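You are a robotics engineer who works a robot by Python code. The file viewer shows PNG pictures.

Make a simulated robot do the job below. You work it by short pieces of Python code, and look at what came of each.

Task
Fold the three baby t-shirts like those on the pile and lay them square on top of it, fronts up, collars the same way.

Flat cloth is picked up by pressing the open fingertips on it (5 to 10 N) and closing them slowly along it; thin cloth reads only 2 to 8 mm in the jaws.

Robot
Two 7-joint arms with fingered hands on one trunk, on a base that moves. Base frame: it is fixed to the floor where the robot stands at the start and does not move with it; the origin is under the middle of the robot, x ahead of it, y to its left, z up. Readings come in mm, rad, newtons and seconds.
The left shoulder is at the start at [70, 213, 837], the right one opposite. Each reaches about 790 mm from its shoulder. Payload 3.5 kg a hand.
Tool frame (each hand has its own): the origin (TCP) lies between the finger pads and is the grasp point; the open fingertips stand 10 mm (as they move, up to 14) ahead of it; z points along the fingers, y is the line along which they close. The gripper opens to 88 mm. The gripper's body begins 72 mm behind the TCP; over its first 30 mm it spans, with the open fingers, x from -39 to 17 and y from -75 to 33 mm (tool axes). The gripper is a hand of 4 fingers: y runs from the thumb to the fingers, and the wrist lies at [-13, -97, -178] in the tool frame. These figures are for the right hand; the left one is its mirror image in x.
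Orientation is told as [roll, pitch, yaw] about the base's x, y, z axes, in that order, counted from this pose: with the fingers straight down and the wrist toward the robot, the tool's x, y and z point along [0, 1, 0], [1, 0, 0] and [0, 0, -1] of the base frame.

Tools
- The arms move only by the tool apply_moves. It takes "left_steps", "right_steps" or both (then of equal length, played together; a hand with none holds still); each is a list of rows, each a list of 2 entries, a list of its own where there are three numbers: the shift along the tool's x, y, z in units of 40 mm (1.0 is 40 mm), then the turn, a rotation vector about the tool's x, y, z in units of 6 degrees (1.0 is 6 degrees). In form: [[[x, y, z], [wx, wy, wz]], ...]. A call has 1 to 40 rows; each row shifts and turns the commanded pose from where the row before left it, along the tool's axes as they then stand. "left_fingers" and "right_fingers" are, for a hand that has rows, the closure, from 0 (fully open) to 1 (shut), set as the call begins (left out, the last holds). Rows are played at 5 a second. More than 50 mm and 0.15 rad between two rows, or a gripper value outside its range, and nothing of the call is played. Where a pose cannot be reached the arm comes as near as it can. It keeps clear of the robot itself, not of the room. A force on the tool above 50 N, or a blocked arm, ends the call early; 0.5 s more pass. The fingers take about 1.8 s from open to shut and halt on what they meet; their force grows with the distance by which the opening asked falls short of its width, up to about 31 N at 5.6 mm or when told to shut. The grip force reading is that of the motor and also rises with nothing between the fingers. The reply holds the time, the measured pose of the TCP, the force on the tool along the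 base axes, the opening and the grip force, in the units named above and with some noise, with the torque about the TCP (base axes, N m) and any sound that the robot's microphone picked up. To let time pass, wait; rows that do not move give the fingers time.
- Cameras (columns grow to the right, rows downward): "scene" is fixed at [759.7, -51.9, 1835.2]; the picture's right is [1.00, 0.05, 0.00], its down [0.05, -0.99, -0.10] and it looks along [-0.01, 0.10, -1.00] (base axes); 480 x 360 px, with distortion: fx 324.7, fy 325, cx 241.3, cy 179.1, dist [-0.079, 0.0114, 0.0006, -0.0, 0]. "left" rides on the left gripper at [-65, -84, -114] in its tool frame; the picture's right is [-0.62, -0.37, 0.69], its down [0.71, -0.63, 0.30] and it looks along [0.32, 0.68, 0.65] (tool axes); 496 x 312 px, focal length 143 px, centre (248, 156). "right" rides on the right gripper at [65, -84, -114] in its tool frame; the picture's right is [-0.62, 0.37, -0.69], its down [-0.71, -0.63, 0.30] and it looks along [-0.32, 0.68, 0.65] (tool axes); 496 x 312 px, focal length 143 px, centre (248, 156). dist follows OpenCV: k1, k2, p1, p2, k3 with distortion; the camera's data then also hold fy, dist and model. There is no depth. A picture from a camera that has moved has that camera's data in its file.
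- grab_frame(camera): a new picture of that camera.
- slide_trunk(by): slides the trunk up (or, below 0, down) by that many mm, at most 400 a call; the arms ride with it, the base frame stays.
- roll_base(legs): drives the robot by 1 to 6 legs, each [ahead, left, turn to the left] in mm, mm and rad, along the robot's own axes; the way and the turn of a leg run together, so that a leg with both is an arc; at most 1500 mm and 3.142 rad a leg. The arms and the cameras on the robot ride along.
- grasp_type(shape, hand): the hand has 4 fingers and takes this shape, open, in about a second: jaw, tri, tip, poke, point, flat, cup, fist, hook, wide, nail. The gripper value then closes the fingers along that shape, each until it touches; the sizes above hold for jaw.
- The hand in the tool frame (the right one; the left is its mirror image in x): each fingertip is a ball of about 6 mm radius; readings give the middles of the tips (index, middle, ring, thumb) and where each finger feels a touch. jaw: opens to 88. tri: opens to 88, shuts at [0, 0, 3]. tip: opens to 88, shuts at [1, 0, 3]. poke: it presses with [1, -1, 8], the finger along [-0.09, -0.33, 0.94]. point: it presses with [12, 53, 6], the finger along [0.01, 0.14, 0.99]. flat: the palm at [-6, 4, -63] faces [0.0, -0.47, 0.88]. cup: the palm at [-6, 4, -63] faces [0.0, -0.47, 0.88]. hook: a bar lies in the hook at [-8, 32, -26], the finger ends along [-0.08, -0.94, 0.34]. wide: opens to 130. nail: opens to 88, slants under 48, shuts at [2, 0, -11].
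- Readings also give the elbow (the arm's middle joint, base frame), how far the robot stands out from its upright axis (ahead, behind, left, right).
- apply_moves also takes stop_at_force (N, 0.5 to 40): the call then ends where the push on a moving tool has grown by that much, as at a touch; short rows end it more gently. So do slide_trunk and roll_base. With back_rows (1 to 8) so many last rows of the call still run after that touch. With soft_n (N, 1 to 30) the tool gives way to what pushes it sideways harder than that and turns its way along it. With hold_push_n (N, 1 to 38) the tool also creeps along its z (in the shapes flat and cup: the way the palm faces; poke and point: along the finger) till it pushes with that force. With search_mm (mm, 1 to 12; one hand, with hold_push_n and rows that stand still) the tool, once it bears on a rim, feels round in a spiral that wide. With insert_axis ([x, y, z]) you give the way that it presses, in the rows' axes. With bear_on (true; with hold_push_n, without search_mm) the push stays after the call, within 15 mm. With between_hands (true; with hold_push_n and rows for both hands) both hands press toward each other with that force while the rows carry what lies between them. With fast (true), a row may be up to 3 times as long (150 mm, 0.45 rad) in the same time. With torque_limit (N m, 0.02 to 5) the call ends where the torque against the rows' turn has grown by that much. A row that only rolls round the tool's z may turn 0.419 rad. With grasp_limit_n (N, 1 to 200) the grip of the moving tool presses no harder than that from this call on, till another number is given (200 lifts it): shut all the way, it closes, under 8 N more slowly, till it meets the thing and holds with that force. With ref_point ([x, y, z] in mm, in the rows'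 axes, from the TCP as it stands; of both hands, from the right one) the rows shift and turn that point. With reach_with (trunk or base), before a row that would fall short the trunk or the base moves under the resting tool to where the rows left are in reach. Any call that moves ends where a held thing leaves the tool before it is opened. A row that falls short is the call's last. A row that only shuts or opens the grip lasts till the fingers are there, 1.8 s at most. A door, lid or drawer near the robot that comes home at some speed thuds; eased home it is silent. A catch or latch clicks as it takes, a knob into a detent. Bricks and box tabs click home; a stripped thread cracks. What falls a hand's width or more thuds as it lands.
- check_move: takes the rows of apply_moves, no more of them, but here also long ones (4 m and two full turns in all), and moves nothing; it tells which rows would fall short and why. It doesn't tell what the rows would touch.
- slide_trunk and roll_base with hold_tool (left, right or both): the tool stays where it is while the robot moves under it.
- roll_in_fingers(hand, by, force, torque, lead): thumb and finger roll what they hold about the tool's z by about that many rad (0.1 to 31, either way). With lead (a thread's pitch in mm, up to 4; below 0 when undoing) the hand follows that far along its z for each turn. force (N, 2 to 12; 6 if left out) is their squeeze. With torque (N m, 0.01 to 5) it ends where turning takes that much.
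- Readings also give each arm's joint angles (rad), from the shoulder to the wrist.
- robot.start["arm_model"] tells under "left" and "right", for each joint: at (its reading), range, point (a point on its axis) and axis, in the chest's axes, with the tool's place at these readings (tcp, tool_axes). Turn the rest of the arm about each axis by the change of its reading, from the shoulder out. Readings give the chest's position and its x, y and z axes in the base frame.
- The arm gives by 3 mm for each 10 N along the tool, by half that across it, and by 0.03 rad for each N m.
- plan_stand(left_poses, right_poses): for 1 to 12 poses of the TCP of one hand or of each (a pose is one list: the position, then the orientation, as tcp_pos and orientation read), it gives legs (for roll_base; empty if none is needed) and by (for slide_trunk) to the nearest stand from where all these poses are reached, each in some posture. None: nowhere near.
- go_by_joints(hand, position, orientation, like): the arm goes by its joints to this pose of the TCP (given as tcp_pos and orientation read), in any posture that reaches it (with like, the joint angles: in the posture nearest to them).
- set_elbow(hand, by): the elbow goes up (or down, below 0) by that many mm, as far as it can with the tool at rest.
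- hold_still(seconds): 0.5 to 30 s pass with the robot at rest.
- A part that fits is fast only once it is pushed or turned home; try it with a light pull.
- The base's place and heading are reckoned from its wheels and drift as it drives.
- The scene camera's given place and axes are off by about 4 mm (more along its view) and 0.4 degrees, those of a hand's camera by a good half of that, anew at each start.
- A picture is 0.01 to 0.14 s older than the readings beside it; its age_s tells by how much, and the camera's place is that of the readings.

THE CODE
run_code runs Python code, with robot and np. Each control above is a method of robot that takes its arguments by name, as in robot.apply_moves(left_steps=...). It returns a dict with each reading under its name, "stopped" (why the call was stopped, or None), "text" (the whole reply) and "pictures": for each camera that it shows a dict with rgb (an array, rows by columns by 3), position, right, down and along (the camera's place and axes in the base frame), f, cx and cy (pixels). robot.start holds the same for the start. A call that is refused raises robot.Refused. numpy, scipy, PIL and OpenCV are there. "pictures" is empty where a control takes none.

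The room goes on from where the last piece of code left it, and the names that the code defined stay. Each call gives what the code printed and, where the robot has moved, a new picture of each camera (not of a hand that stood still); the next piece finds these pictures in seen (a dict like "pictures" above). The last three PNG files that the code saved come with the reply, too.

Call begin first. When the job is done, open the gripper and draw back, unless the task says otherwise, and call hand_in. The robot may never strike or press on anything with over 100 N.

Request:
begin()

```text
The code runs in /workdir/runs/start0.
time_s: 0.0
left_tcp_pos: [467.8, 318.5, 1090.7]
left_orientation: [-0.001, -0.002, -0.001]
left_contact_force: [0.0, -0.2, 0.0]
left_ft_torque: [-0.04, 0.02, -0.01]
left_width: 87.4
left_grip_force: 0.0
left_shape: jaw
left_fingertips: [[-4.7, 48.3, 2.5], [9.3, 50.2, 2.6], [22.7, 49.8, 0.2], [-0.5, -50.3, 0.8]]
left_joint angles: [2.89, 0.127, 0.049, 0.733, 1.079, -1.438, -1.145]
left_elbow: [171.9, 247.8, 1111.9]
right_tcp_pos: [556.1, -78.0, 1012.5]
right_orientation: [-0.001, 0.0, -0.001]
right_contact_force: [-0.2, -0.6, 0.4]
right_ft_torque: [0.06, 0.01, 0.01]
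right_width: 87.7
right_grip_force: 0.1
right_shape: jaw
right_fingertips: [[5.6, 49.4, 2.8], [-9.6, 49.8, 3.4], [-23.6, 50.1, -0.6], [-0.4, -49.8, 1.4]]
right_joint angles: [2.786, -0.141, 0.405, 0.956, 0.642, -1.117, -0.253]
right_elbow: [194.9, -159.6, 1100.3]
trunk travel left (down, up): [-400.0, 440.0]
robot x, y, heading: [-1.7, -0.2, -0.0]
stands out: [620.0, 265.0, 380.0, 272.0]
chest position: [2.6, 0.6, 836.9]
chest axes: [[1.0, 0.0, -0.0027], [0.0, 1.0, -0.0008], [0.0027, 0.0008, 1.0]]
at 0 s; pictures: scene, right, left
```

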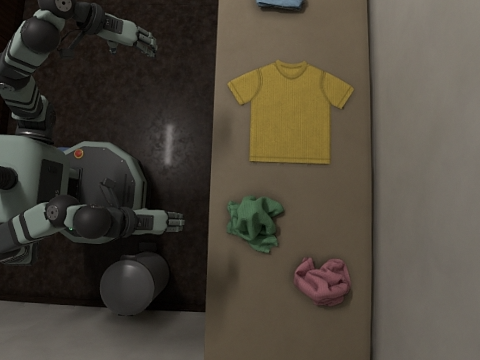

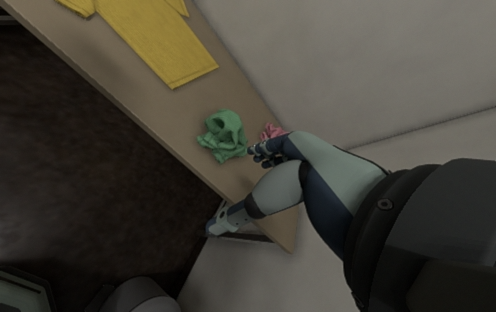

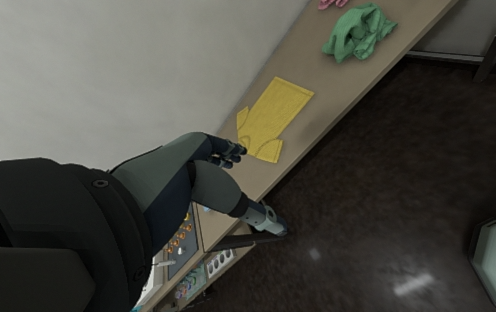

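```python
import numpy as np, cv2
from PIL import Image
print(robot.start.keys())
for k,v in robot.start.items():
    if k!='pictures': print(k, v)
P=robot.start['pictures']
for c in P:
    print(c,{k:v for k,v in P[c].items() if k!='rgb'})
def save(rgb,name,s=3,crop=None):
    a=rgb if crop is None else rgb[crop[1]:crop[3],crop[0]:crop[2]]
    Image.fromarray(cv2.resize(a,None,fx=s,fy=s,interpolation=cv2.INTER_CUBIC)).save(name)
save(P['scene']['rgb'],'s.png',3)
save(P['left']['rgb'],'l.png',3)
save(P['right']['rgb'],'r.png',3)
```

```text
dict_keys(['stopped', 'text', 'time_s', 'left_tcp_pos', 'left_orientation', 'left_contact_force', 'left_ft_torque', 'left_width', 'left_grip_force', 'left_shape', 'left_fingertips', 'left_joint angles', 'left_elbow', 'right_tcp_pos', 'right_orientation', 'right_contact_force', 'right_ft_torque', 'right_width', 'right_grip_force', 'right_shape', 'right_fingertips', 'right_joint angles', 'right_elbow', 'trunk travel left (down, up)', 'robot x, y, heading', 'stands out', 'chest position', 'chest axes', 'pictures', 'arm_model'])
stopped None
text time_s: 0.0
left_tcp_pos: [467.8, 318.5, 1090.7]
left_orientation: [-0.001, -0.002, -0.001]
left_contact_force: [0.0, -0.2, 0.0]
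left_ft_torque: [-0.04, 0.02, -0.01]
left_width: 87.4
left_grip_force: 0.0
left_shape: jaw
left_fingertips: [[-4.7, 48.3, 2.5], [9.3, 50.2, 2.6], [22.7, 49.8, 0.2], [-0.5, -50.3, 0.8]]
left_joint angles: [2.89, 0.127, 0.049, 0.733, 1.079, -1.438, -1.145]
left_elbow: [171.9, 247.8, 1111.9]
right_tcp_pos: [556.1, -78.0, 1012.5]
right_orientation: [-0.001, 0.0, -0.001]
right_contact_force: [-0.2, -0.6, 0.4]
right_ft_torque: [0.06, 0.01, 0.01]
right_width: 87.7
right_grip_force: 0.1
right_shape: jaw
right_fingertips: [[5.6, 49.4, 2.8], [-9.6, 49.8, 3.4], [-23.6, 50.1, -0.6], [-0.4, -49.8, 1.4]]
right_joint angles: [2.786, -0.141, 0.405, 0.956, 0.642, -1.117, -0.253]
right_elbow: [194.9, -159.6, 1100.3]
trunk travel left (down, up): [-400.0, 440.0]
robot x, y, heading: [-1.7, -0.2, -0.0]
stands out: [620.0, 265.0, 380.0, 272.0]
chest position: [2.6, 0.6, 836.9]
chest axes: [[1.0, 0.0, -0.0027], [0.0, 1.0, -0.0008], [0.0027, 0.0008, 1.0]]
time_s 0.0
left_tcp_pos [467.8, 318.5, 1090.7]
left_orientation [-0.001, -0.002, -0.001]
left_contact_force [0.0, -0.2, 0.0]
left_ft_torque [-0.04, 0.02, -0.01]
left_width 87.4
left_grip_force 0.0
left_shape jaw
left_fingertips [[-4.7, 48.3, 2.5], [9.3, 50.2, 2.6], [22.7, 49.8, 0.2], [-0.5, -50.3, 0.8]]
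left_joint angles [2.89, 0.127, 0.049, 0.733, 1.079, -1.438, -1.145]
left_elbow [171.9, 247.8, 1111.9]
right_tcp_pos [556.1, -78.0, 1012.5]
right_orientation [-0.001, 0.0, -0.001]
right_contact_force [-0.2, -0.6, 0.4]
right_ft_torque [0.06, 0.01, 0.01]
right_width 87.7
right_grip_force 0.1
right_shape jaw
right_fingertips [[5.6, 49.4, 2.8], [-9.6, 49.8, 3.4], [-23.6, 50.1, -0.6], [-0.4, -49.8, 1.4]]
right_joint angles [2.786, -0.141, 0.405, 0.956, 0.642, -1.117, -0.253]
right_elbow [194.9, -159.6, 1100.3]
trunk travel left (down, up) [-400.0, 440.0]
robot x, y, heading [-1.7, -0.2, -0.0]
stands out [620.0, 265.0, 380.0, 272.0]
chest position [2.6, 0.6, 836.9]
chest axes [[1.0, 0.0, -0.0027], [0.0, 1.0, -0.0008], [0.0027, 0.0008, 1.0]]
arm_model {'left': {'at': [2.89009, 0.12776, 0.04887, 0.73339, 1.07826, -1.43763, -1.14406], 'range': [[-1.15192, 2.96706], [-0.40143, 2.56563], [-2.56563, 2.56563], [0.03491, 2.51327], [-1.46608, 1.46608], [-2.00713, 2.00713], [-3.00197, 3.00197]], 'point': [[67.8, 144.8, 0.5], [67.8, 212.2, 0.5], [89.4, 223.5, 85.6], [167.9, 248.2, 277.3], [335.8, 265.4, 423.7], [365.2, 330.7, 434.1], [398.6, 330.7, 390.3]], 'axis': [[0.0, -1.0, -0.0008], [-0.9692, -0.0002, 0.2463], [-0.2442, -0.1267, -0.9614], [0.016, 0.9908, -0.1346], [-0.5568, 0.1206, 0.8219], [0.7242, -0.4141, 0.5514], [-0.6058, -0.0002, 0.7956]], 'slides': [False, False, False, False, False, False, False], 'tcp': [463.0, 318.1, 256.7], 'tool_axes': [[0.0001, 1.0, 0.0003], [1.0, -0.0001, 0.005], [0.005, 0.0003, -1.0]]}, 'right': {'at': [2.78485, -0.14102, 0.40439, 0.95574, 0.64176, -1.11719, -0.25307], 'range': [[-1.15192, 2.96706], [-0.40143, 2.56563], [-2.56563, 2.56563], [0.03491, 2.51327], [-1.46608, 1.46608], [-2.00713, 2.00713], [-3.00197, 3.00197]], 'point': [[67.8, -146.0, 0.2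], [67.8, -213.5, 0.2], [98.1, -201.2, 82.4], [193.4, -161.0, 263.5], [384.0, -75.8, 343.4], [453.2, -92.0, 356.2], [486.5, -92.0, 312.5]], 'axis': [[0.0, -1.0, -0.0008], [0.938, 0.0003, -0.3467], [0.3432, 0.1398, 0.9288], [-0.4139, 0.9102, 0.0159], [0.2062, 0.1108, -0.9722], [-0.1992, -0.968, -0.1525], [0.6052, 0.0009, -0.7961]], 'slides': [False, False, False, False, False, False, False], 'tcp': [550.9, -79.3, 178.8], 'tool_axes': [[-0.0001, 1.0, 0.001], [1.0, 0.0001, 0.0042], [0.0042, 0.001, -1.0]]}}
scene {'position': array([ 759.7,  -51.9, 1835.2]), 'right': array([0.9985, 0.0544, 0.    ]), 'down': array([ 0.0541, -0.9936, -0.099 ]), 'along': array([-0.0054,  0.0988, -0.9951]), 'f': 324.7, 'cx': 241.3, 'cy': 179.1, 'fy': 325.0, 'dist': array([-0.079 ,  0.0114,  0.0006, -0.    ,  0.    ]), 'model': 'radial', 'age_s': 0.046}
right {'position': array([ 474.4,  -12.8, 1127.3]), 'right': array([ 0.3694, -0.6198,  0.6924]), 'down': array([-0.6308, -0.7143, -0.3029]), 'along': array([ 0.6823, -0.3249, -0.6549]), 'f': 143.2, 'cx': 248.0, 'cy': 156.0, 'age_s': 0.038}
left {'position': array([ 385.7,  255.7, 1204.2]), 'right': array([-0.3691, -0.6211, -0.6913]), 'down': array([-0.6294,  0.7144, -0.3058]), 'along': array([ 0.6838,  0.3222, -0.6546]), 'f': 143.2, 'cx': 248.0, 'cy': 156.0, 'age_s': 0.035}
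at 0 s; pictures: s.png, l.png, r.png
```

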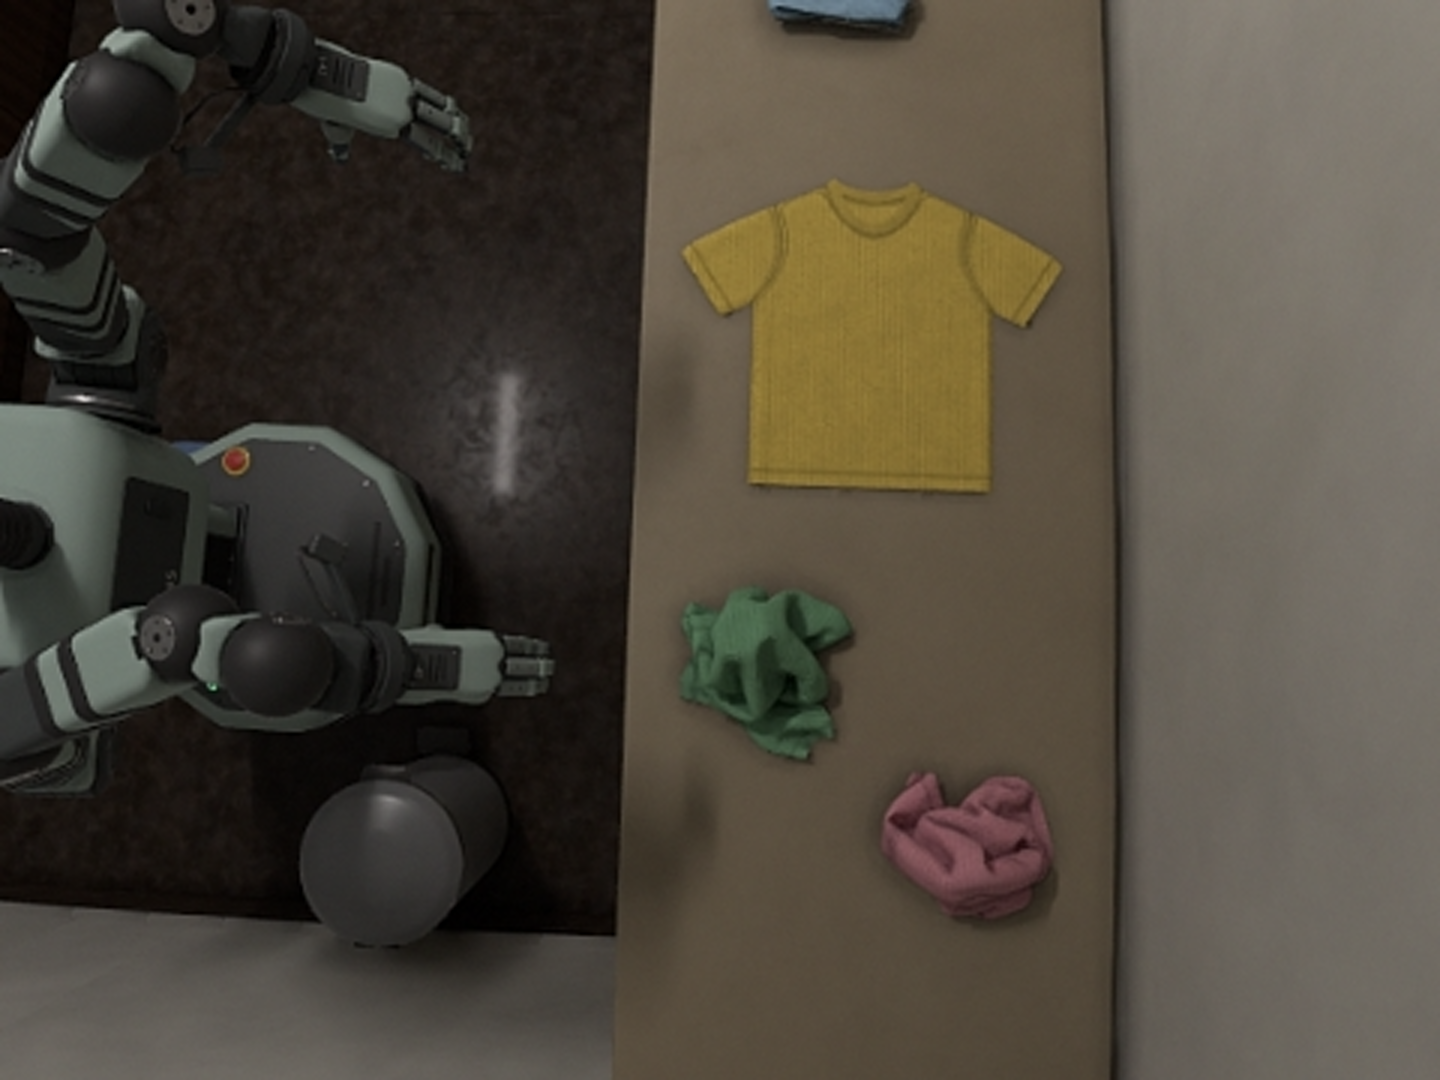

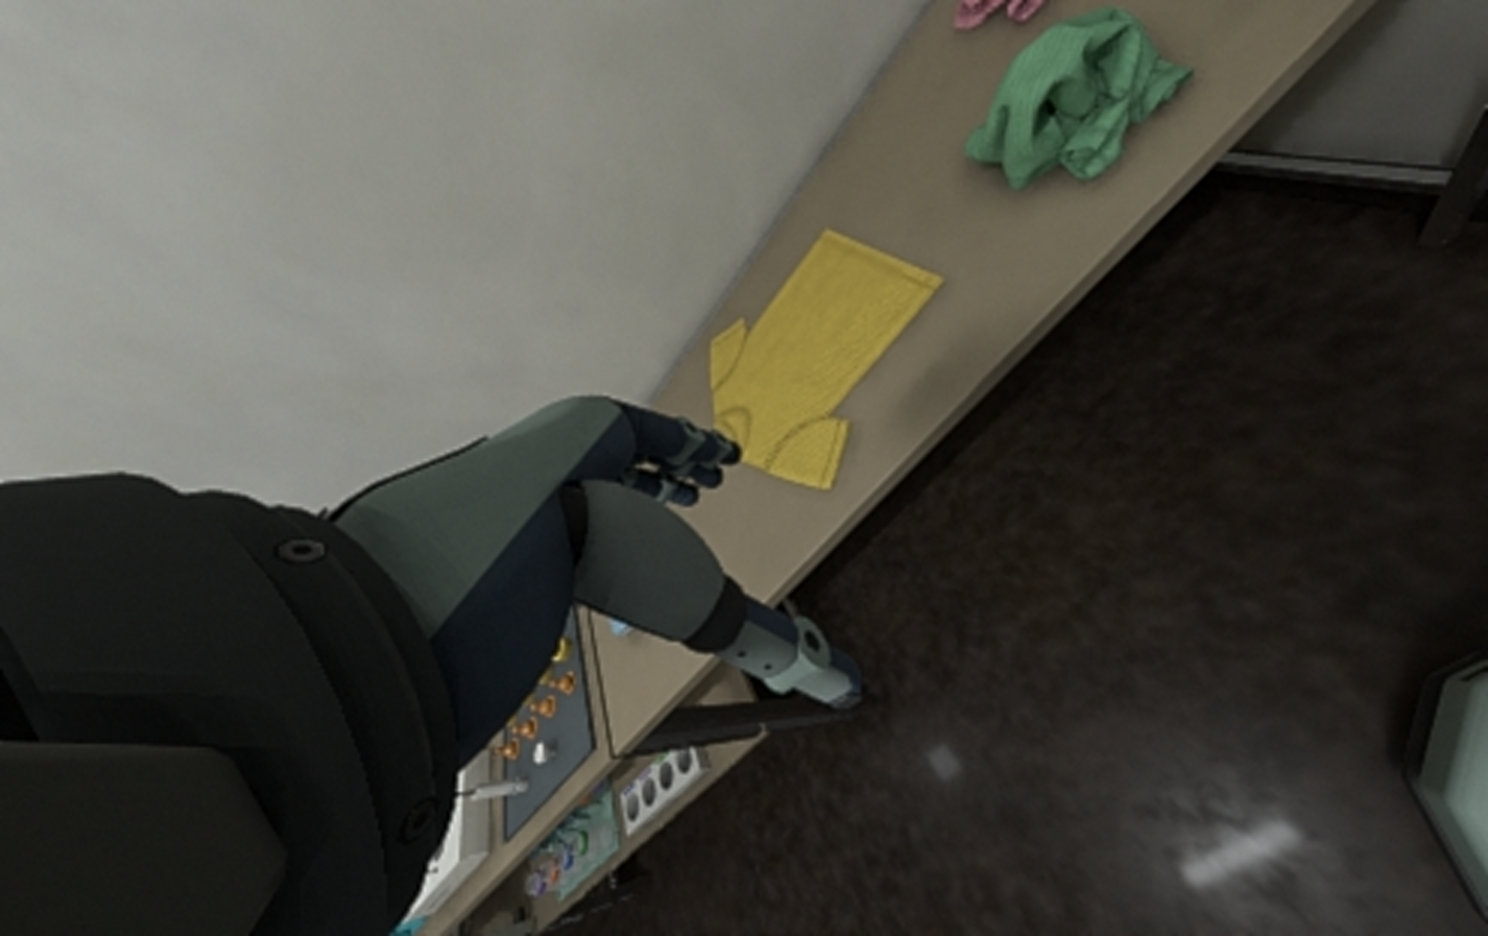

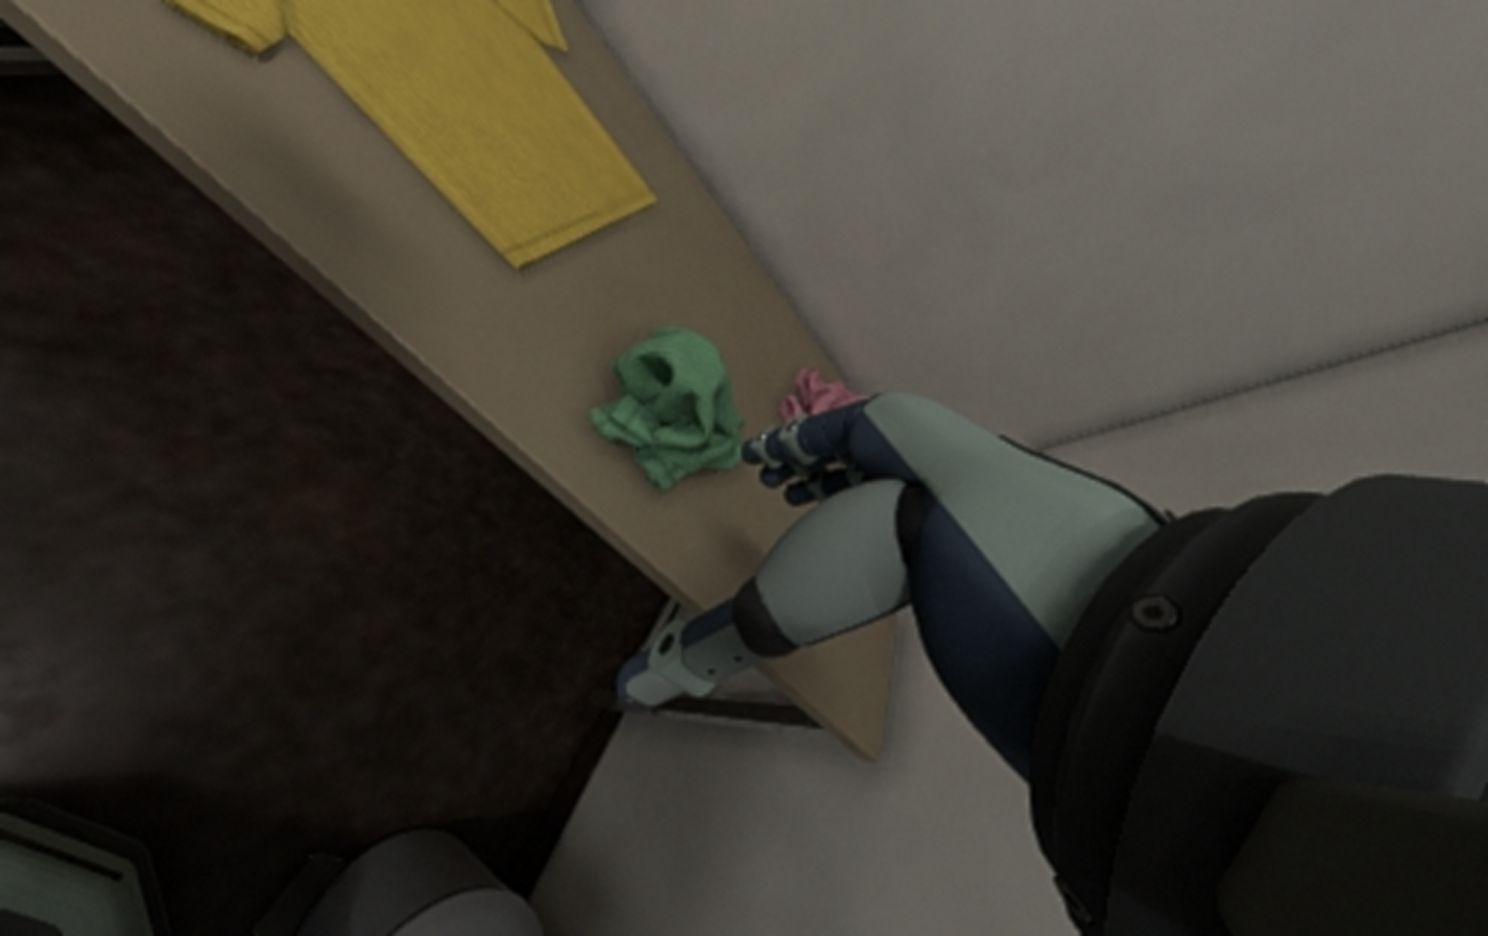

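```python
import time
from scipy.spatial.transform import Rotation as Rot
def ray(cam,u,v):
    fx=cam['f']; fy=cam.get('fy',fx)
    if 'dist' in cam:
        K=np.array([[fx,0,cam['cx']],[0,fy,cam['cy']],[0,0,1.]])
        x,y=cv2.undistortPoints(np.array([[[u,v]]],float),K,np.array(cam['dist']))[0,0]
    else:
        x=(u-cam['cx'])/fx; y=(v-cam['cy'])/fy
    d=x*np.array(cam['right'])+y*np.array(cam['down'])+np.array(cam['along'])
    return np.array(cam['position'],float), d/np.linalg.norm(d)
def onz(cam,u,v,z):
    o,d=ray(cam,u,v); return o+d*(z-o[2])/d[2]
def proj(cam,P):
    P=np.atleast_2d(np.array(P,float))-np.array(cam['position'])
    z=P@np.array(cam['along']); x=P@np.array(cam['right'])/z; y=P@np.array(cam['down'])/z
    if 'dist' in cam:
        k1,k2,p1,p2,k3=cam['dist']; r2=x*x+y*y
        s=1+k1*r2+k2*r2*r2+k3*r2**3
        x,y=x*s+2*p1*x*y+p2*(r2+2*x*x), y*s+p1*(r2+2*y*y)+2*p2*x*y
    uv=np.stack([cam['cx']+cam['f']*x, cam['cy']+cam.get('fy',cam['f'])*y],-1)
    uv[z<=1]=-1e4
    return uv
def tri(obs):
    A=np.zeros((3,3)); b=np.zeros(3); rs=[]
    for cam,u,v in obs:
        o,d=ray(cam,u,v); M=np.eye(3)-np.outer(d,d); A+=M; b+=M@o; rs.append((o,M))
    p=np.linalg.solve(A,b)
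    return p,[round(float(np.linalg.norm(M@(p-o))),1) for o,M in rs]
def px(u,v,s=3): return ((u+.5)/s-.5,(v+.5)/s-.5)
S,L,R=P['scene'],P['left'],P['right']
print(tri([(S,*px(750,485)),(R,*px(518,267)),(L,*px(942,280))]))
print(tri([(S,*px(990,492)),(R,*px(656,201)),(L,*px(826,230))]))
print(tri([(S,*px(1026,326)),(R,*px(566,50)),(L,*px(745,319))]))
print(tri([(S,*px(724,315)),(R,*px(260,55)),(L,*px(850,420))]))
```

```text
(array([778.51020104, 115.9832429 , 787.09811719]), [4.2, 2.4, 2.2])
(array([1041.23014949,  124.05090534,  783.74743622]), [4.8, 4.5, 2.2])
(array([1075.32413323,  312.42541643,  786.81979149]), [4.2, 5.3, 1.4])
(array([737.8405763 , 303.23723019, 785.19191853]), [2.2, 3.0, 1.1])
at 0 s; pictures: none, as the robot has not moved
```

```python
ZT=785.
def ortho(cam,x0,x1,y0,y1,z=None,s=1.0,grid=50,name=None,rgb=None,gain=1.0):
    # picture: right = +x, up = +y
    z=ZT if z is None else z
    xs=np.arange(x0,x1,1/s); ys=np.arange(y1,y0,-1/s)
    X,Y=np.meshgrid(xs,ys)
    uv=proj(cam,np.stack([X.ravel(),Y.ravel(),np.full(X.size,z)],-1)).astype(np.float32)
    im=cv2.remap(cam['rgb'] if rgb is None else rgb,uv[:,0].reshape(X.shape),uv[:,1].reshape(X.shape),cv2.INTER_CUBIC)
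    im=np.clip(im.astype(float)*gain,0,255).astype(np.uint8)
    if grid:
        ov=im.copy()
        for x in range(int(np.ceil(x0/grid)*grid),int(x1),grid):
            u=int(round((x-x0)*s)); cv2.line(ov,(u,0),(u,im.shape[0]),(255,255,255),1)
        for y in range(int(np.ceil(y0/grid)*grid),int(y1),grid):
            v=int(round((y1-y)*s)); cv2.line(ov,(0,v),(im.shape[1],v),(255,255,255),1)
        im=cv2.addWeighted(im,0.82,ov,0.18,0)
        for x in range(int(np.ceil(x0/grid)*grid),int(x1),grid):
            u=int(round((x-x0)*s)); cv2.putText(im,str(x),(u-14,12),0,0.4,(255,255,255),1,cv2.LINE_AA)
        for y in range(int(np.ceil(y0/grid)*grid),int(y1),grid):
            v=int(round((y1-y)*s)); cv2.putText(im,str(y),(1,v+4),0,0.4,(255,255,255),1,cv2.LINE_AA)
    if name: Image.fromarray(im).save(name)
    return im
ortho(S,500,1300,-600,800,s=1,name='o.png',gain=1.3)
ortho(S,650,1200,50,550,s=2,name='o2.png',gain=1.3)
```

```text
at 0 s; pictures: o.png, o2.png
```

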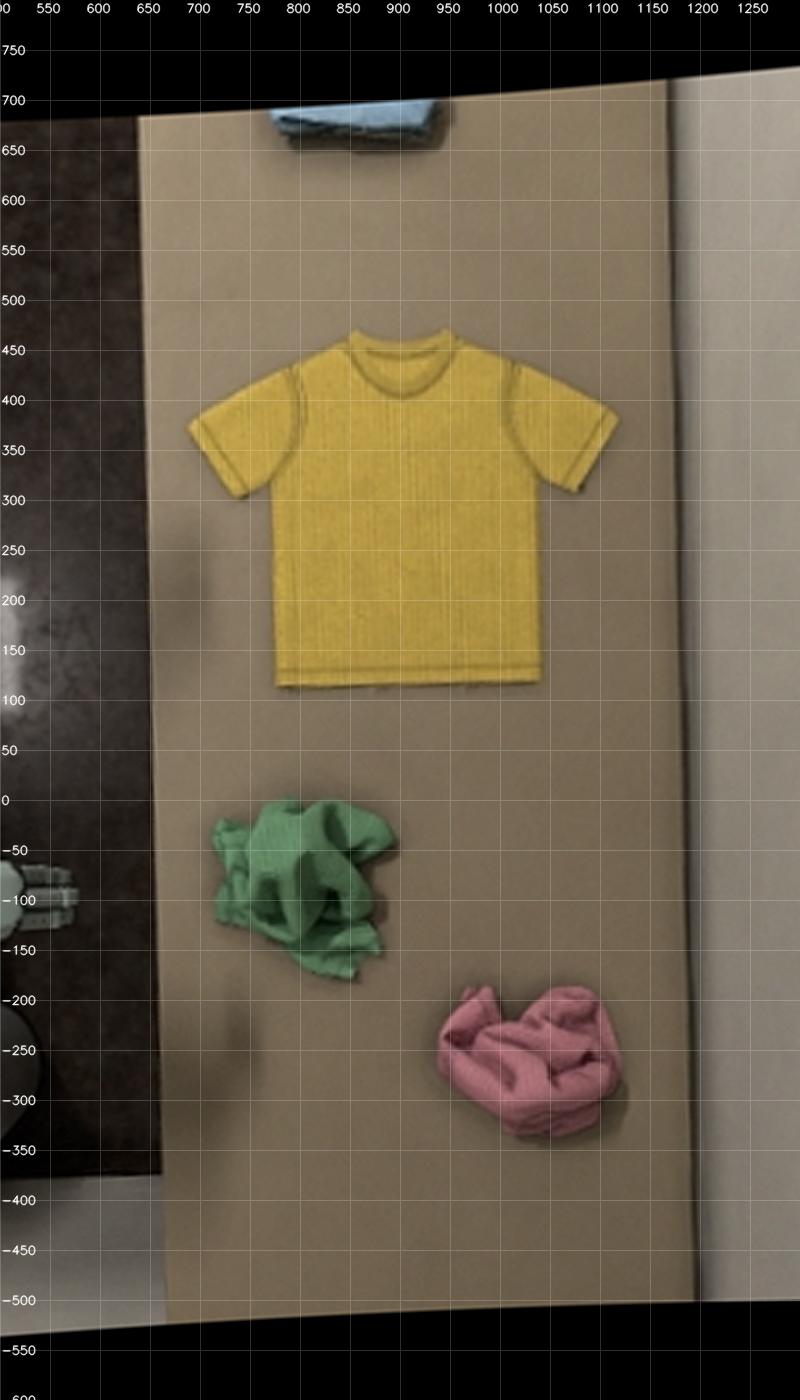

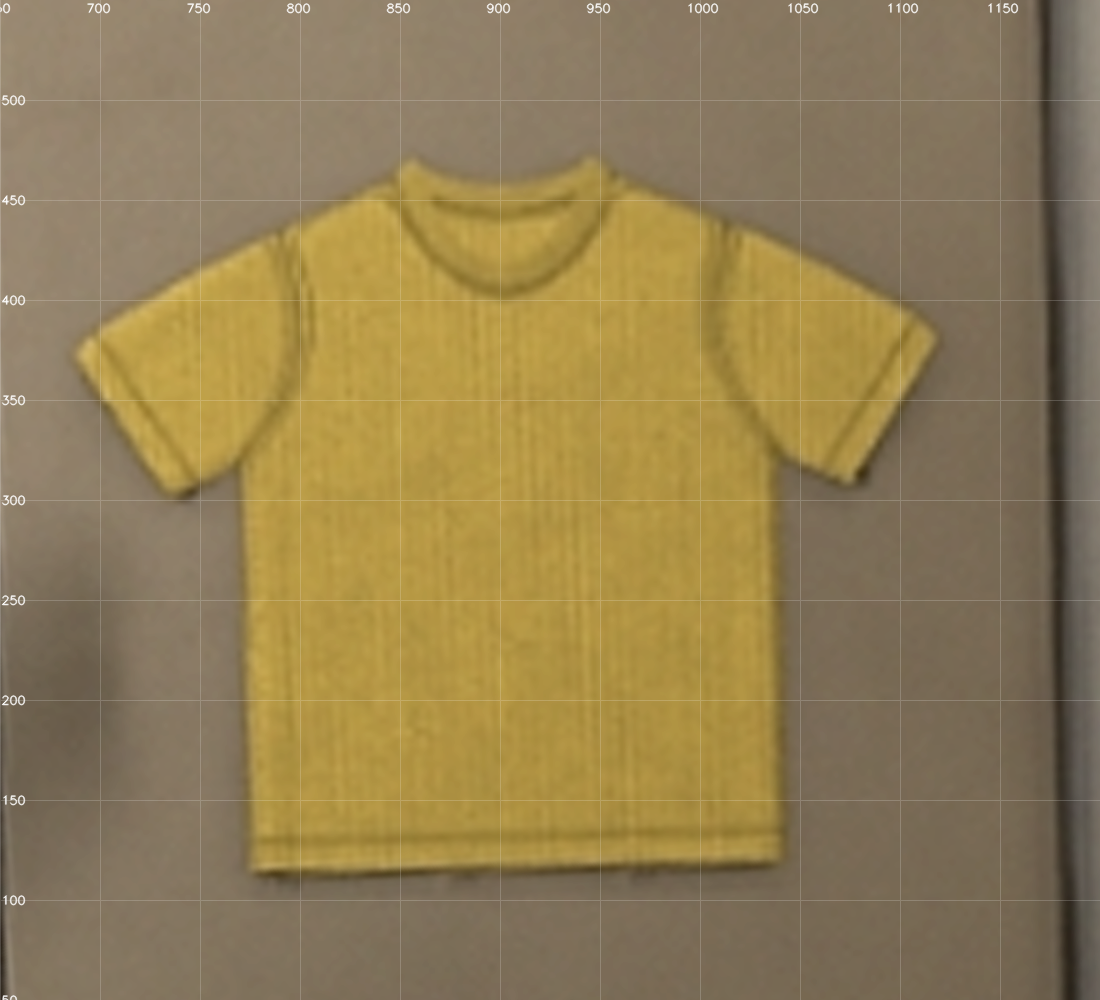

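```python
print('table corner',onz(L,*px(613,757),ZT), onz(R,*px(872,760),ZT))
print('bin', onz(S,128,287,300), onz(S,128,287,400),'wall floor',onz(S,100,305,0))
print('base front',onz(S,150,190,100),onz(S,150,190,200),'chest',onz(S,68,180,850))
R0=np.array([[0,1,0],[1,0,0],[0,0,-1.]]).T
def rpy2R(o): return Rot.from_euler('xyz',o).as_matrix()@R0
def R2rpy(Rm): return Rot.from_matrix(Rm@R0.T).as_euler('xyz')
st=dict(robot.start)
def upd(r):
    global st
    st.update({k:v for k,v in r.items() if k!='pictures'})
    return r
def pose(h): return np.array(st[h+'_tcp_pos'],float), rpy2R(st[h+'_orientation'])
def show(r=None,hs=('left','right')):
    s=st
    print('t',s['time_s'],'stopped',s['stopped'],'base',s['robot x, y, heading'],'chestz',s['chest position'][2])
    for h in hs:
        print(' ',h,s[h+'_tcp_pos'],np.round(np.degrees(s[h+'_orientation']),1),'F',s[h+'_contact_force'],'w',s[h+'_width'],'g',s[h+'_grip_force'])
t0=time.time()
r=upd(robot.roll_base(legs=[[0,500,0],[220,0,0]]))
print(r['text']); print(time.time()-t0)
```

```text
table corner [628.76695106 898.21588643 785.        ] [ 664.62516055 -530.89627577  785.        ]
bin [ 249.3955748  -434.41949533  300.        ] [ 282.63583178 -409.50290496  400.        ] wall floor [  -3.42418161 -620.6803931     0.        ]
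base front [262.45152685  34.85741732 100.        ] [291.10807786  29.85756616 200.        ] chest [214.85284594  13.8843158  850.        ]
time_s: 5.0
left_tcp_pos: [685.6, 828.2, 1091.1]
left_orientation: [-0.001, 0.0, -0.001]
left_contact_force: [0.8, 0.3, -0.9]
left_ft_torque: [0.02, -0.01, 0.0]
left_width: 87.4
left_grip_force: 0.1
left_shape: jaw
left_fingertips: [[-4.7, 48.3, 2.5], [9.3, 50.2, 2.6], [22.7, 49.8, 0.2], [-0.5, -50.3, 0.8]]
left_joint angles: [2.889, 0.126, 0.044, 0.73, 1.073, -1.443, -1.141]
left_elbow: [388.5, 755.8, 1111.7]
right_tcp_pos: [773.5, 431.4, 1013.0]
right_orientation: [-0.003, 0.0, -0.001]
right_contact_force: [-0.3, 0.8, 0.1]
right_ft_torque: [0.01, 0.01, 0.02]
right_width: 87.7
right_grip_force: 0.0
right_shape: jaw
right_fingertips: [[5.6, 49.4, 2.8], [-9.6, 49.8, 3.4], [-23.6, 50.1, -0.6], [-0.4, -49.8, 1.4]]
right_joint angles: [2.784, -0.143, 0.401, 0.949, 0.641, -1.122, -0.255]
right_elbow: [414.8, 350.3, 1101.0]
trunk travel left (down, up): [-400.0, 440.0]
robot x, y, heading: [213.8, 505.7, 0.0]
stands out: [620.0, 265.0, 380.0, 272.0]
chest position: [219.9, 508.7, 837.4]
chest axes: [[1.0, 0.0006, -0.0024], [-0.0006, 1.0, -0.0007], [0.0024, 0.0008, 1.0]]
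4.12534499168396
at 5 s; pictures: scene, right, left
```

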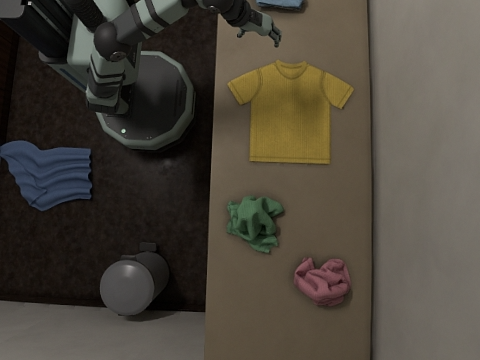

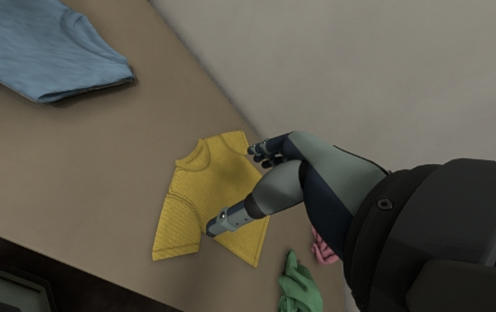

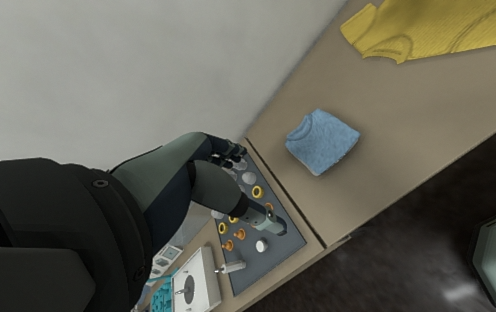

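```python
ortho(seen['scene'],-800,700,-700,900,z=0,s=0.6,grid=100,name='o.png',gain=2)
ortho(seen['left'],620,1200,550,1000,z=815,s=2,name='o2.png',gain=1.3)
ortho(seen['right'],620,1200,550,1000,z=815,s=2,name='o3.png',gain=1.3)
```

```text
at 5 s; pictures: o.png, o2.png, o3.png
```

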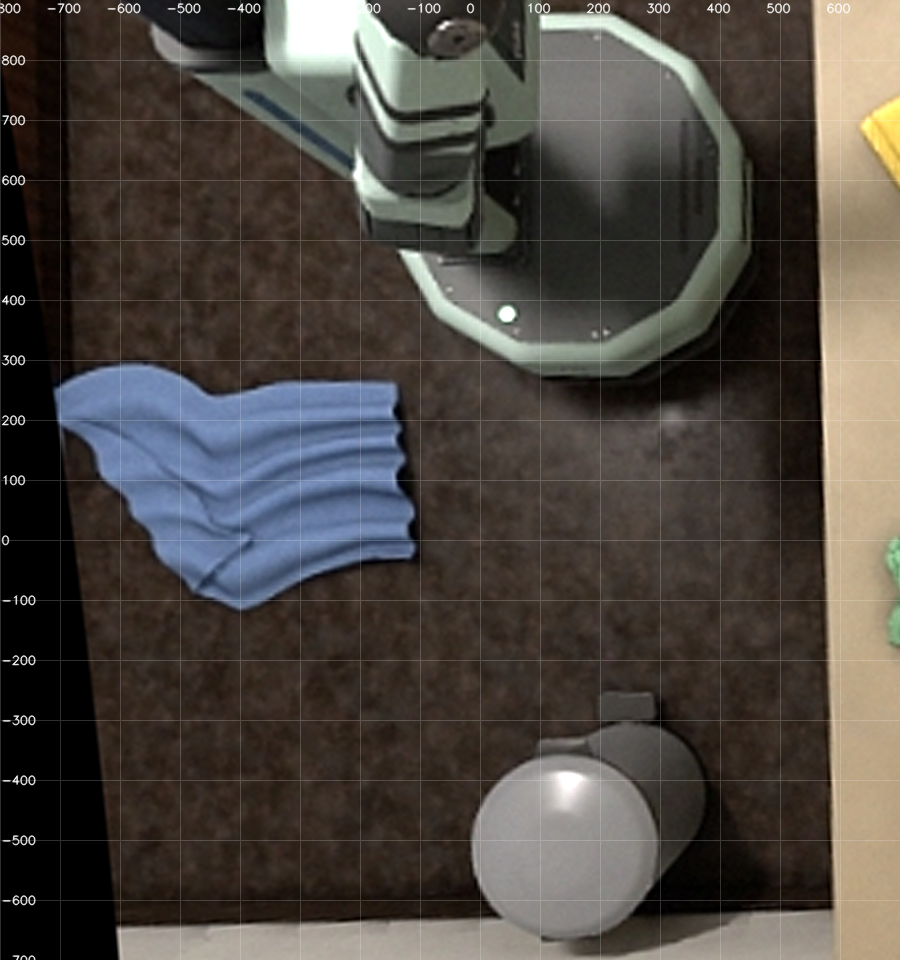

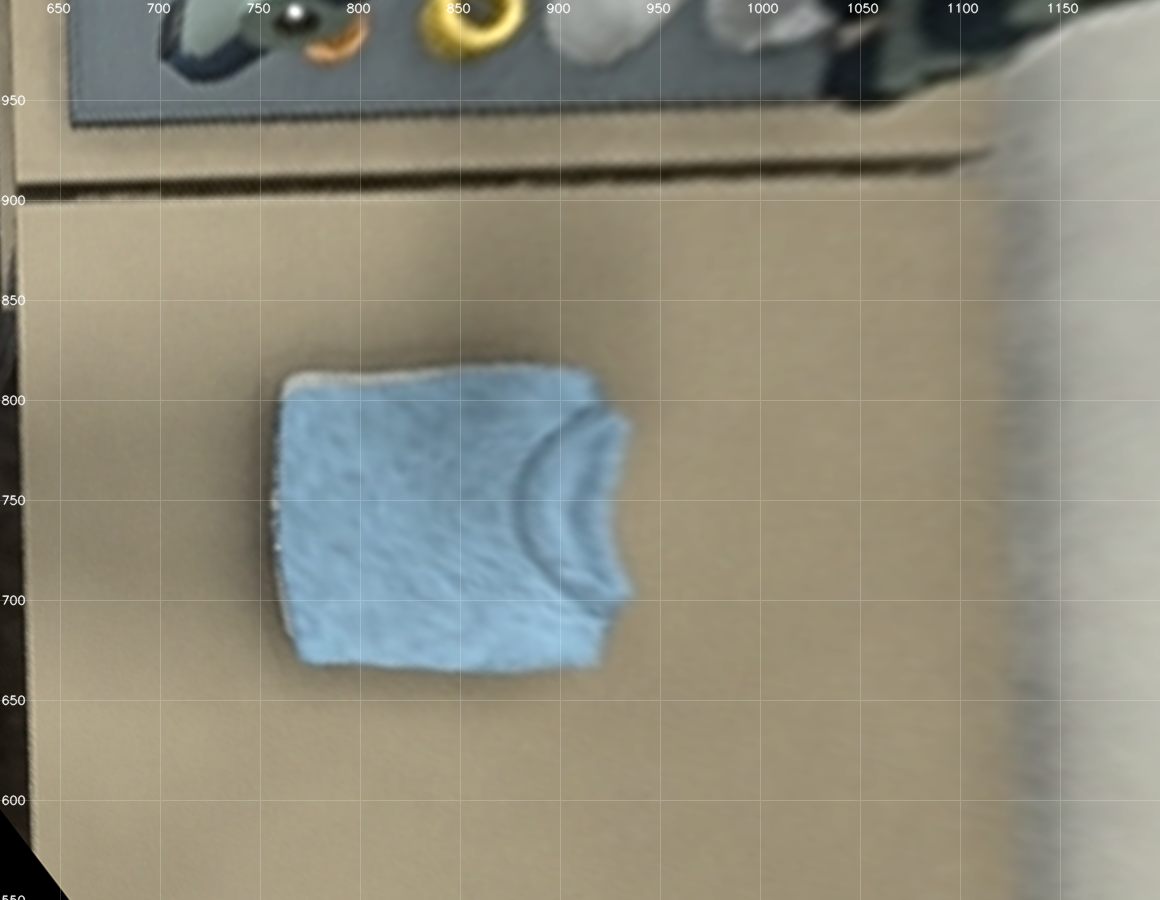

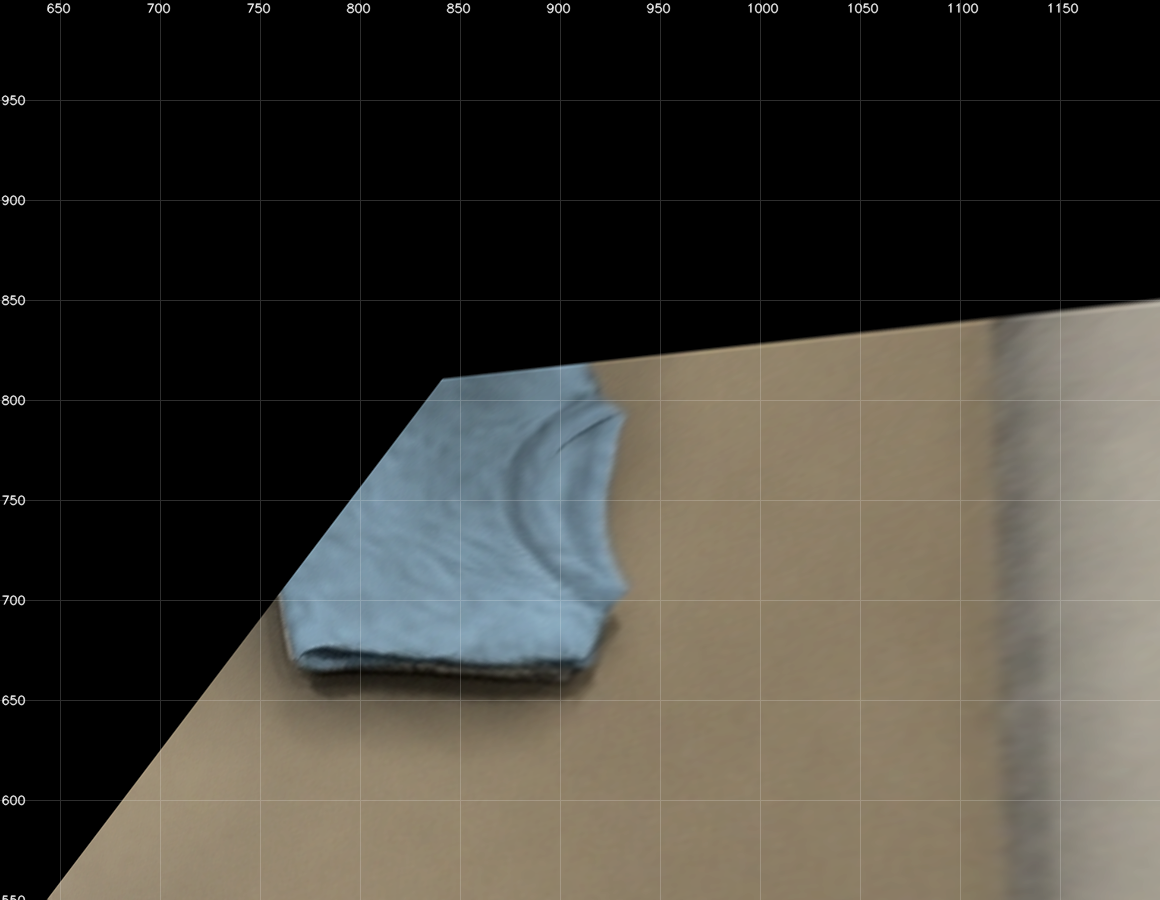

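```python
from scipy.spatial.transform import Slerp
def ori(yaw=0,pitch=0,roll=0): return rpy2R(np.radians([roll,pitch,yaw]))
def seg_n(p0,Ra,p1,Rb,step,astep):
    a=np.linalg.norm(Rot.from_matrix(Ra.T@Rb).as_rotvec())
    return max(1,int(np.ceil(max(np.linalg.norm(p1-p0)/step,a/astep)-1e-6)))
def interp(p0,Ra,p1,Rb,n):
    rv=Rot.from_matrix(Ra.T@Rb).as_rotvec()
    return [(p0+(p1-p0)*k/n, Ra@Rot.from_rotvec(rv*k/n).as_matrix()) for k in range(1,n+1)]
def to_rows(p,Rm,poses):
    rows=[]
    for q,Q in poses:
        d=Rm.T@(np.array(q)-p)/40; w=Rot.from_matrix(Rm.T@Q).as_rotvec()/np.radians(6)
        rows.append([[float(x) for x in d],[float(x) for x in w]]); p=np.array(q,float); Rm=Q
    return rows
def plan(left=None,right=None,step=40,astep=0.13):
    # left/right: list of waypoints (pos, R or None); same count if both
    W={h:w for h,w in (('left',left),('right',right)) if w is not None}
    cur={h:pose(h) for h in W}; out={h:[] for h in W}
    nw=len(next(iter(W.values())))
    for i in range(nw):
        tg={h:(np.array(W[h][i][0],float) if W[h][i][0] is not None else cur[h][0], W[h][i][1] if W[h][i][1] is not None else cur[h][1]) for h in W}
        n=max(seg_n(*cur[h],*tg[h],step,astep) for h in W)
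        for h in W:
            out[h]+=interp(*cur[h],*tg[h],n); cur[h]=tg[h]
    return {h:to_rows(*pose(h),out[h]) for h in W}
def chk(left=None,right=None,step=40,astep=0.13):
    rows=plan(left,right,step,astep)
    n=len(next(iter(rows.values())))
    if n>40:
        rows=plan(left,right,step*n/30,astep*n/30)
    r=robot.check_move(**{h+'_steps':v for h,v in rows.items()})
    return r
def mv(left=None,right=None,step=40,astep=0.13,lf=None,rf=None,quiet=False,**kw):
    if left is not None and not isinstance(left,list): left=[left]
    if right is not None and not isinstance(right,list): right=[right]
    rows=plan(left,right,step,astep)
    n=len(next(iter(rows.values())))
    for i in range(0,n,40):
        a={h+'_steps':v[i:i+40] for h,v in rows.items()}
        if lf is not None: a['left_fingers']=lf
        if rf is not None: a['right_fingers']=rf
        r=upd(robot.apply_moves(**a,**kw))
        if r['stopped']: break
    for h,w in (('left',left),('right',right)):
        if w is not None and w[-1][0] is not None and not r['stopped']:
            e=np.linalg.norm(pose(h)[0]-np.array(w[-1][0]))
            if e>6: print('!! off target',h,round(e,1), r['text'][:300])
    if not quiet: show(hs=tuple(rows))
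    return r
r=chk(right=[([800,560,950],ori(40))])
print(r)
```

```text
{'stopped': None, 'text': 'every row is in reach\nright fingertips at the last pose, as now bent (base frame): [[833.0, 594.0, 949.0], [843.0, 584.0, 948.0], [852.0, 574.0, 951.0], [761.0, 527.0, 950.0]]', 'every row is in reach': '', 'right fingertips at the last pose, as now bent (base frame)': [[833.0, 594.0, 949.0], [843.0, 584.0, 948.0], [852.0, 574.0, 951.0], [761.0, 527.0, 950.0]], 'pictures': {}}
at 5 s; pictures: scene
```

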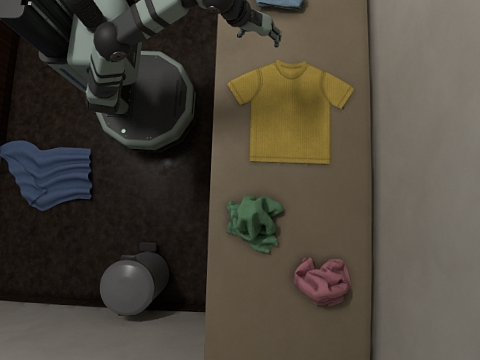

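```python
print(chk(right=[([880,570,860],ori(45))])['text'])
r=mv(right=([880,570,860],ori(45)))
print(r['pictures'].keys(), st['right_elbow'], st['right_joint angles'])
def grab(c):
    r=robot.grab_frame(camera=c)
    return r['pictures'][c]
c=grab('right'); save(c['rgb'],'r.png',3)
```

```text
right hand would fall short: row 7 (row 7: the arm is stretched; short by 17.0 mm and 0.052 rad; the last pose is in reach with the trunk moved by 50.0 mm; with reach_with the robot looks for a place from which the rows are in reach)
right fingertips at the last pose, as now bent (base frame): [[910.0, 607.0, 859.0], [921.0, 598.0, 858.0], [931.0, 588.0, 861.0], [844.0, 534.0, 860.0]]
!! off target right 16.5 time_s: 7.0
left_tcp_pos: [685.9, 828.5, 1090.9]
left_orientation: [-0.001, 0.0, -0.001]
left_contact_force: [0.0, 0.4, -0.7]
left_ft_torque: [0.0, 0.01, 0.02]
left_width: 87.4
left_grip_force: 0.1
left_shape: jaw
left_fingertips: [[-4.7, 48.3, 2.5], [9.3, 50.2, 2.6], [22.7, 49.8, 0.2], [-0.5, -50.3
t 7.0 stopped None base [213.8, 505.7, 0.0] chestz 836.9
  right [872.8, 561.6, 872.2] [ 0.1  0.1 41.8] F [0.3, 0.3, 0.8] w 87.7 g 0.0
dict_keys([]) [548.6, 391.9, 944.2] [2.054, -0.293, 0.391, 0.19, -0.002, -1.239, -0.361]
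at 7 s; pictures: scene, right, r.png
```

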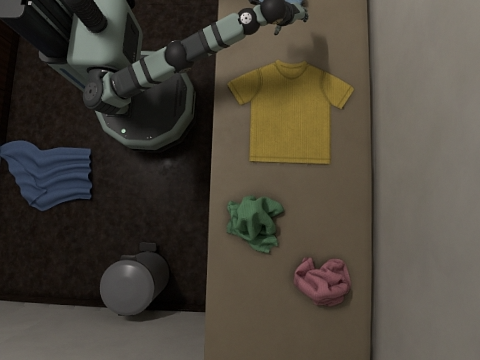

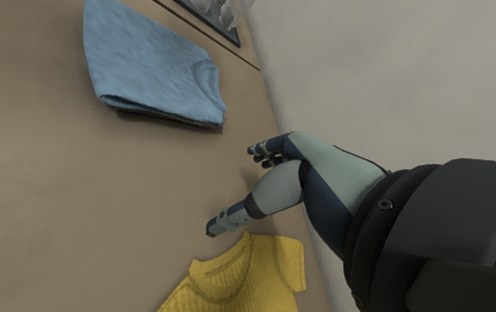

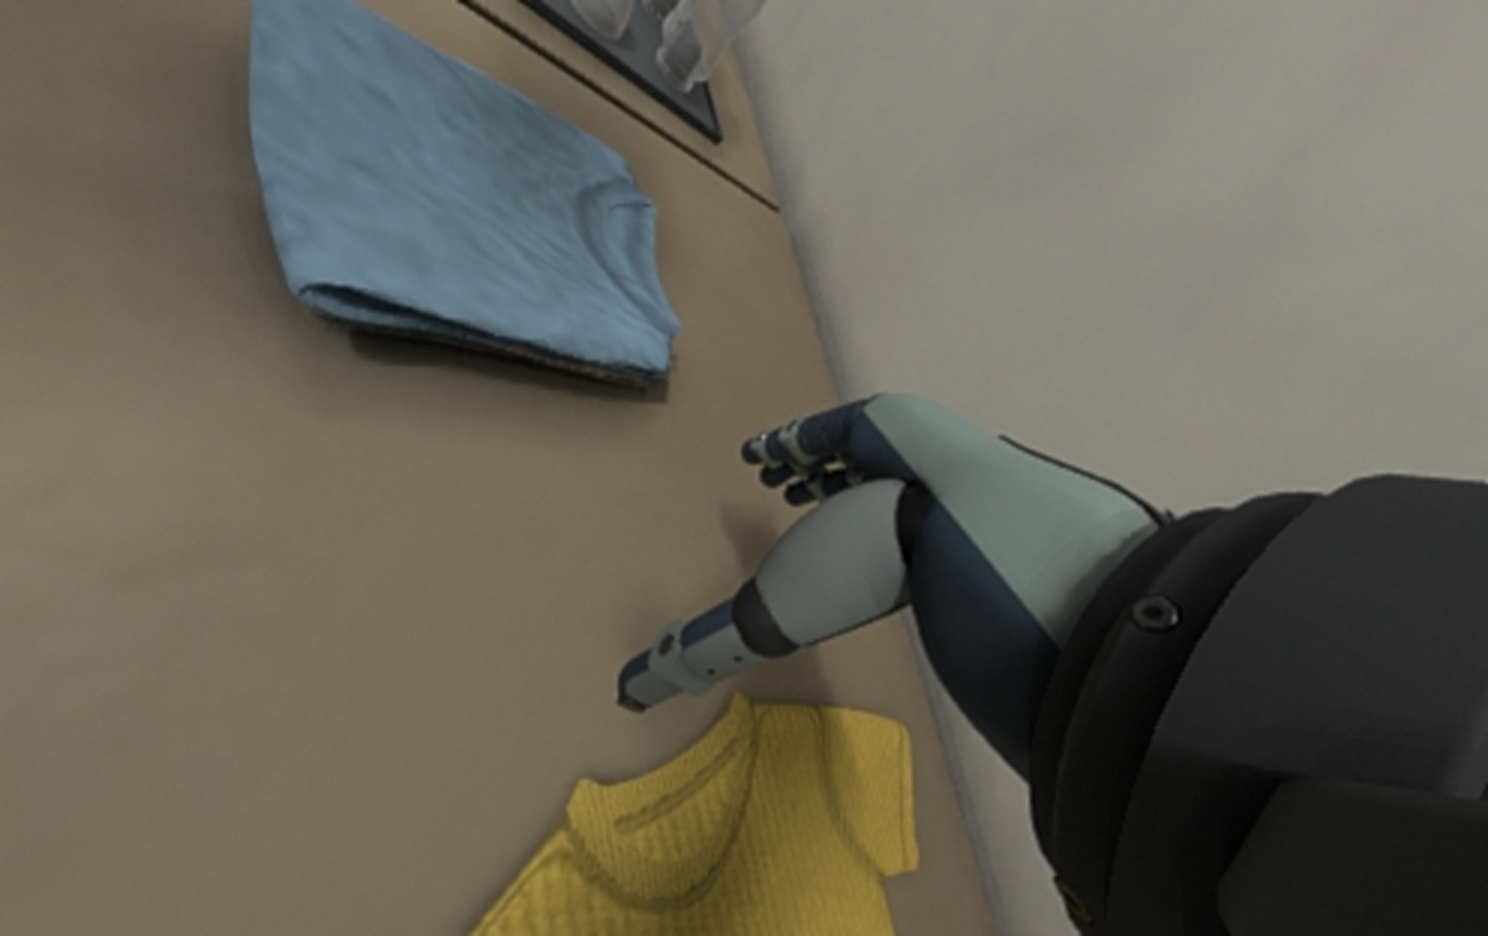

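```python
fr=[grab('right') for _ in range(4)]
av=np.mean([f['rgb'].astype(float) for f in fr],0)
g=(np.clip((av/255)**0.6*1.1,0,1)*255).astype(np.uint8)
save(g,'r.png',8,(75,50,240,145))
cR1=fr[0]
cL=grab('left'); save(cL['rgb'],'l.png',8,(270,95,375,190))
```

```text
at 7 s; pictures: r.png, l.png
```

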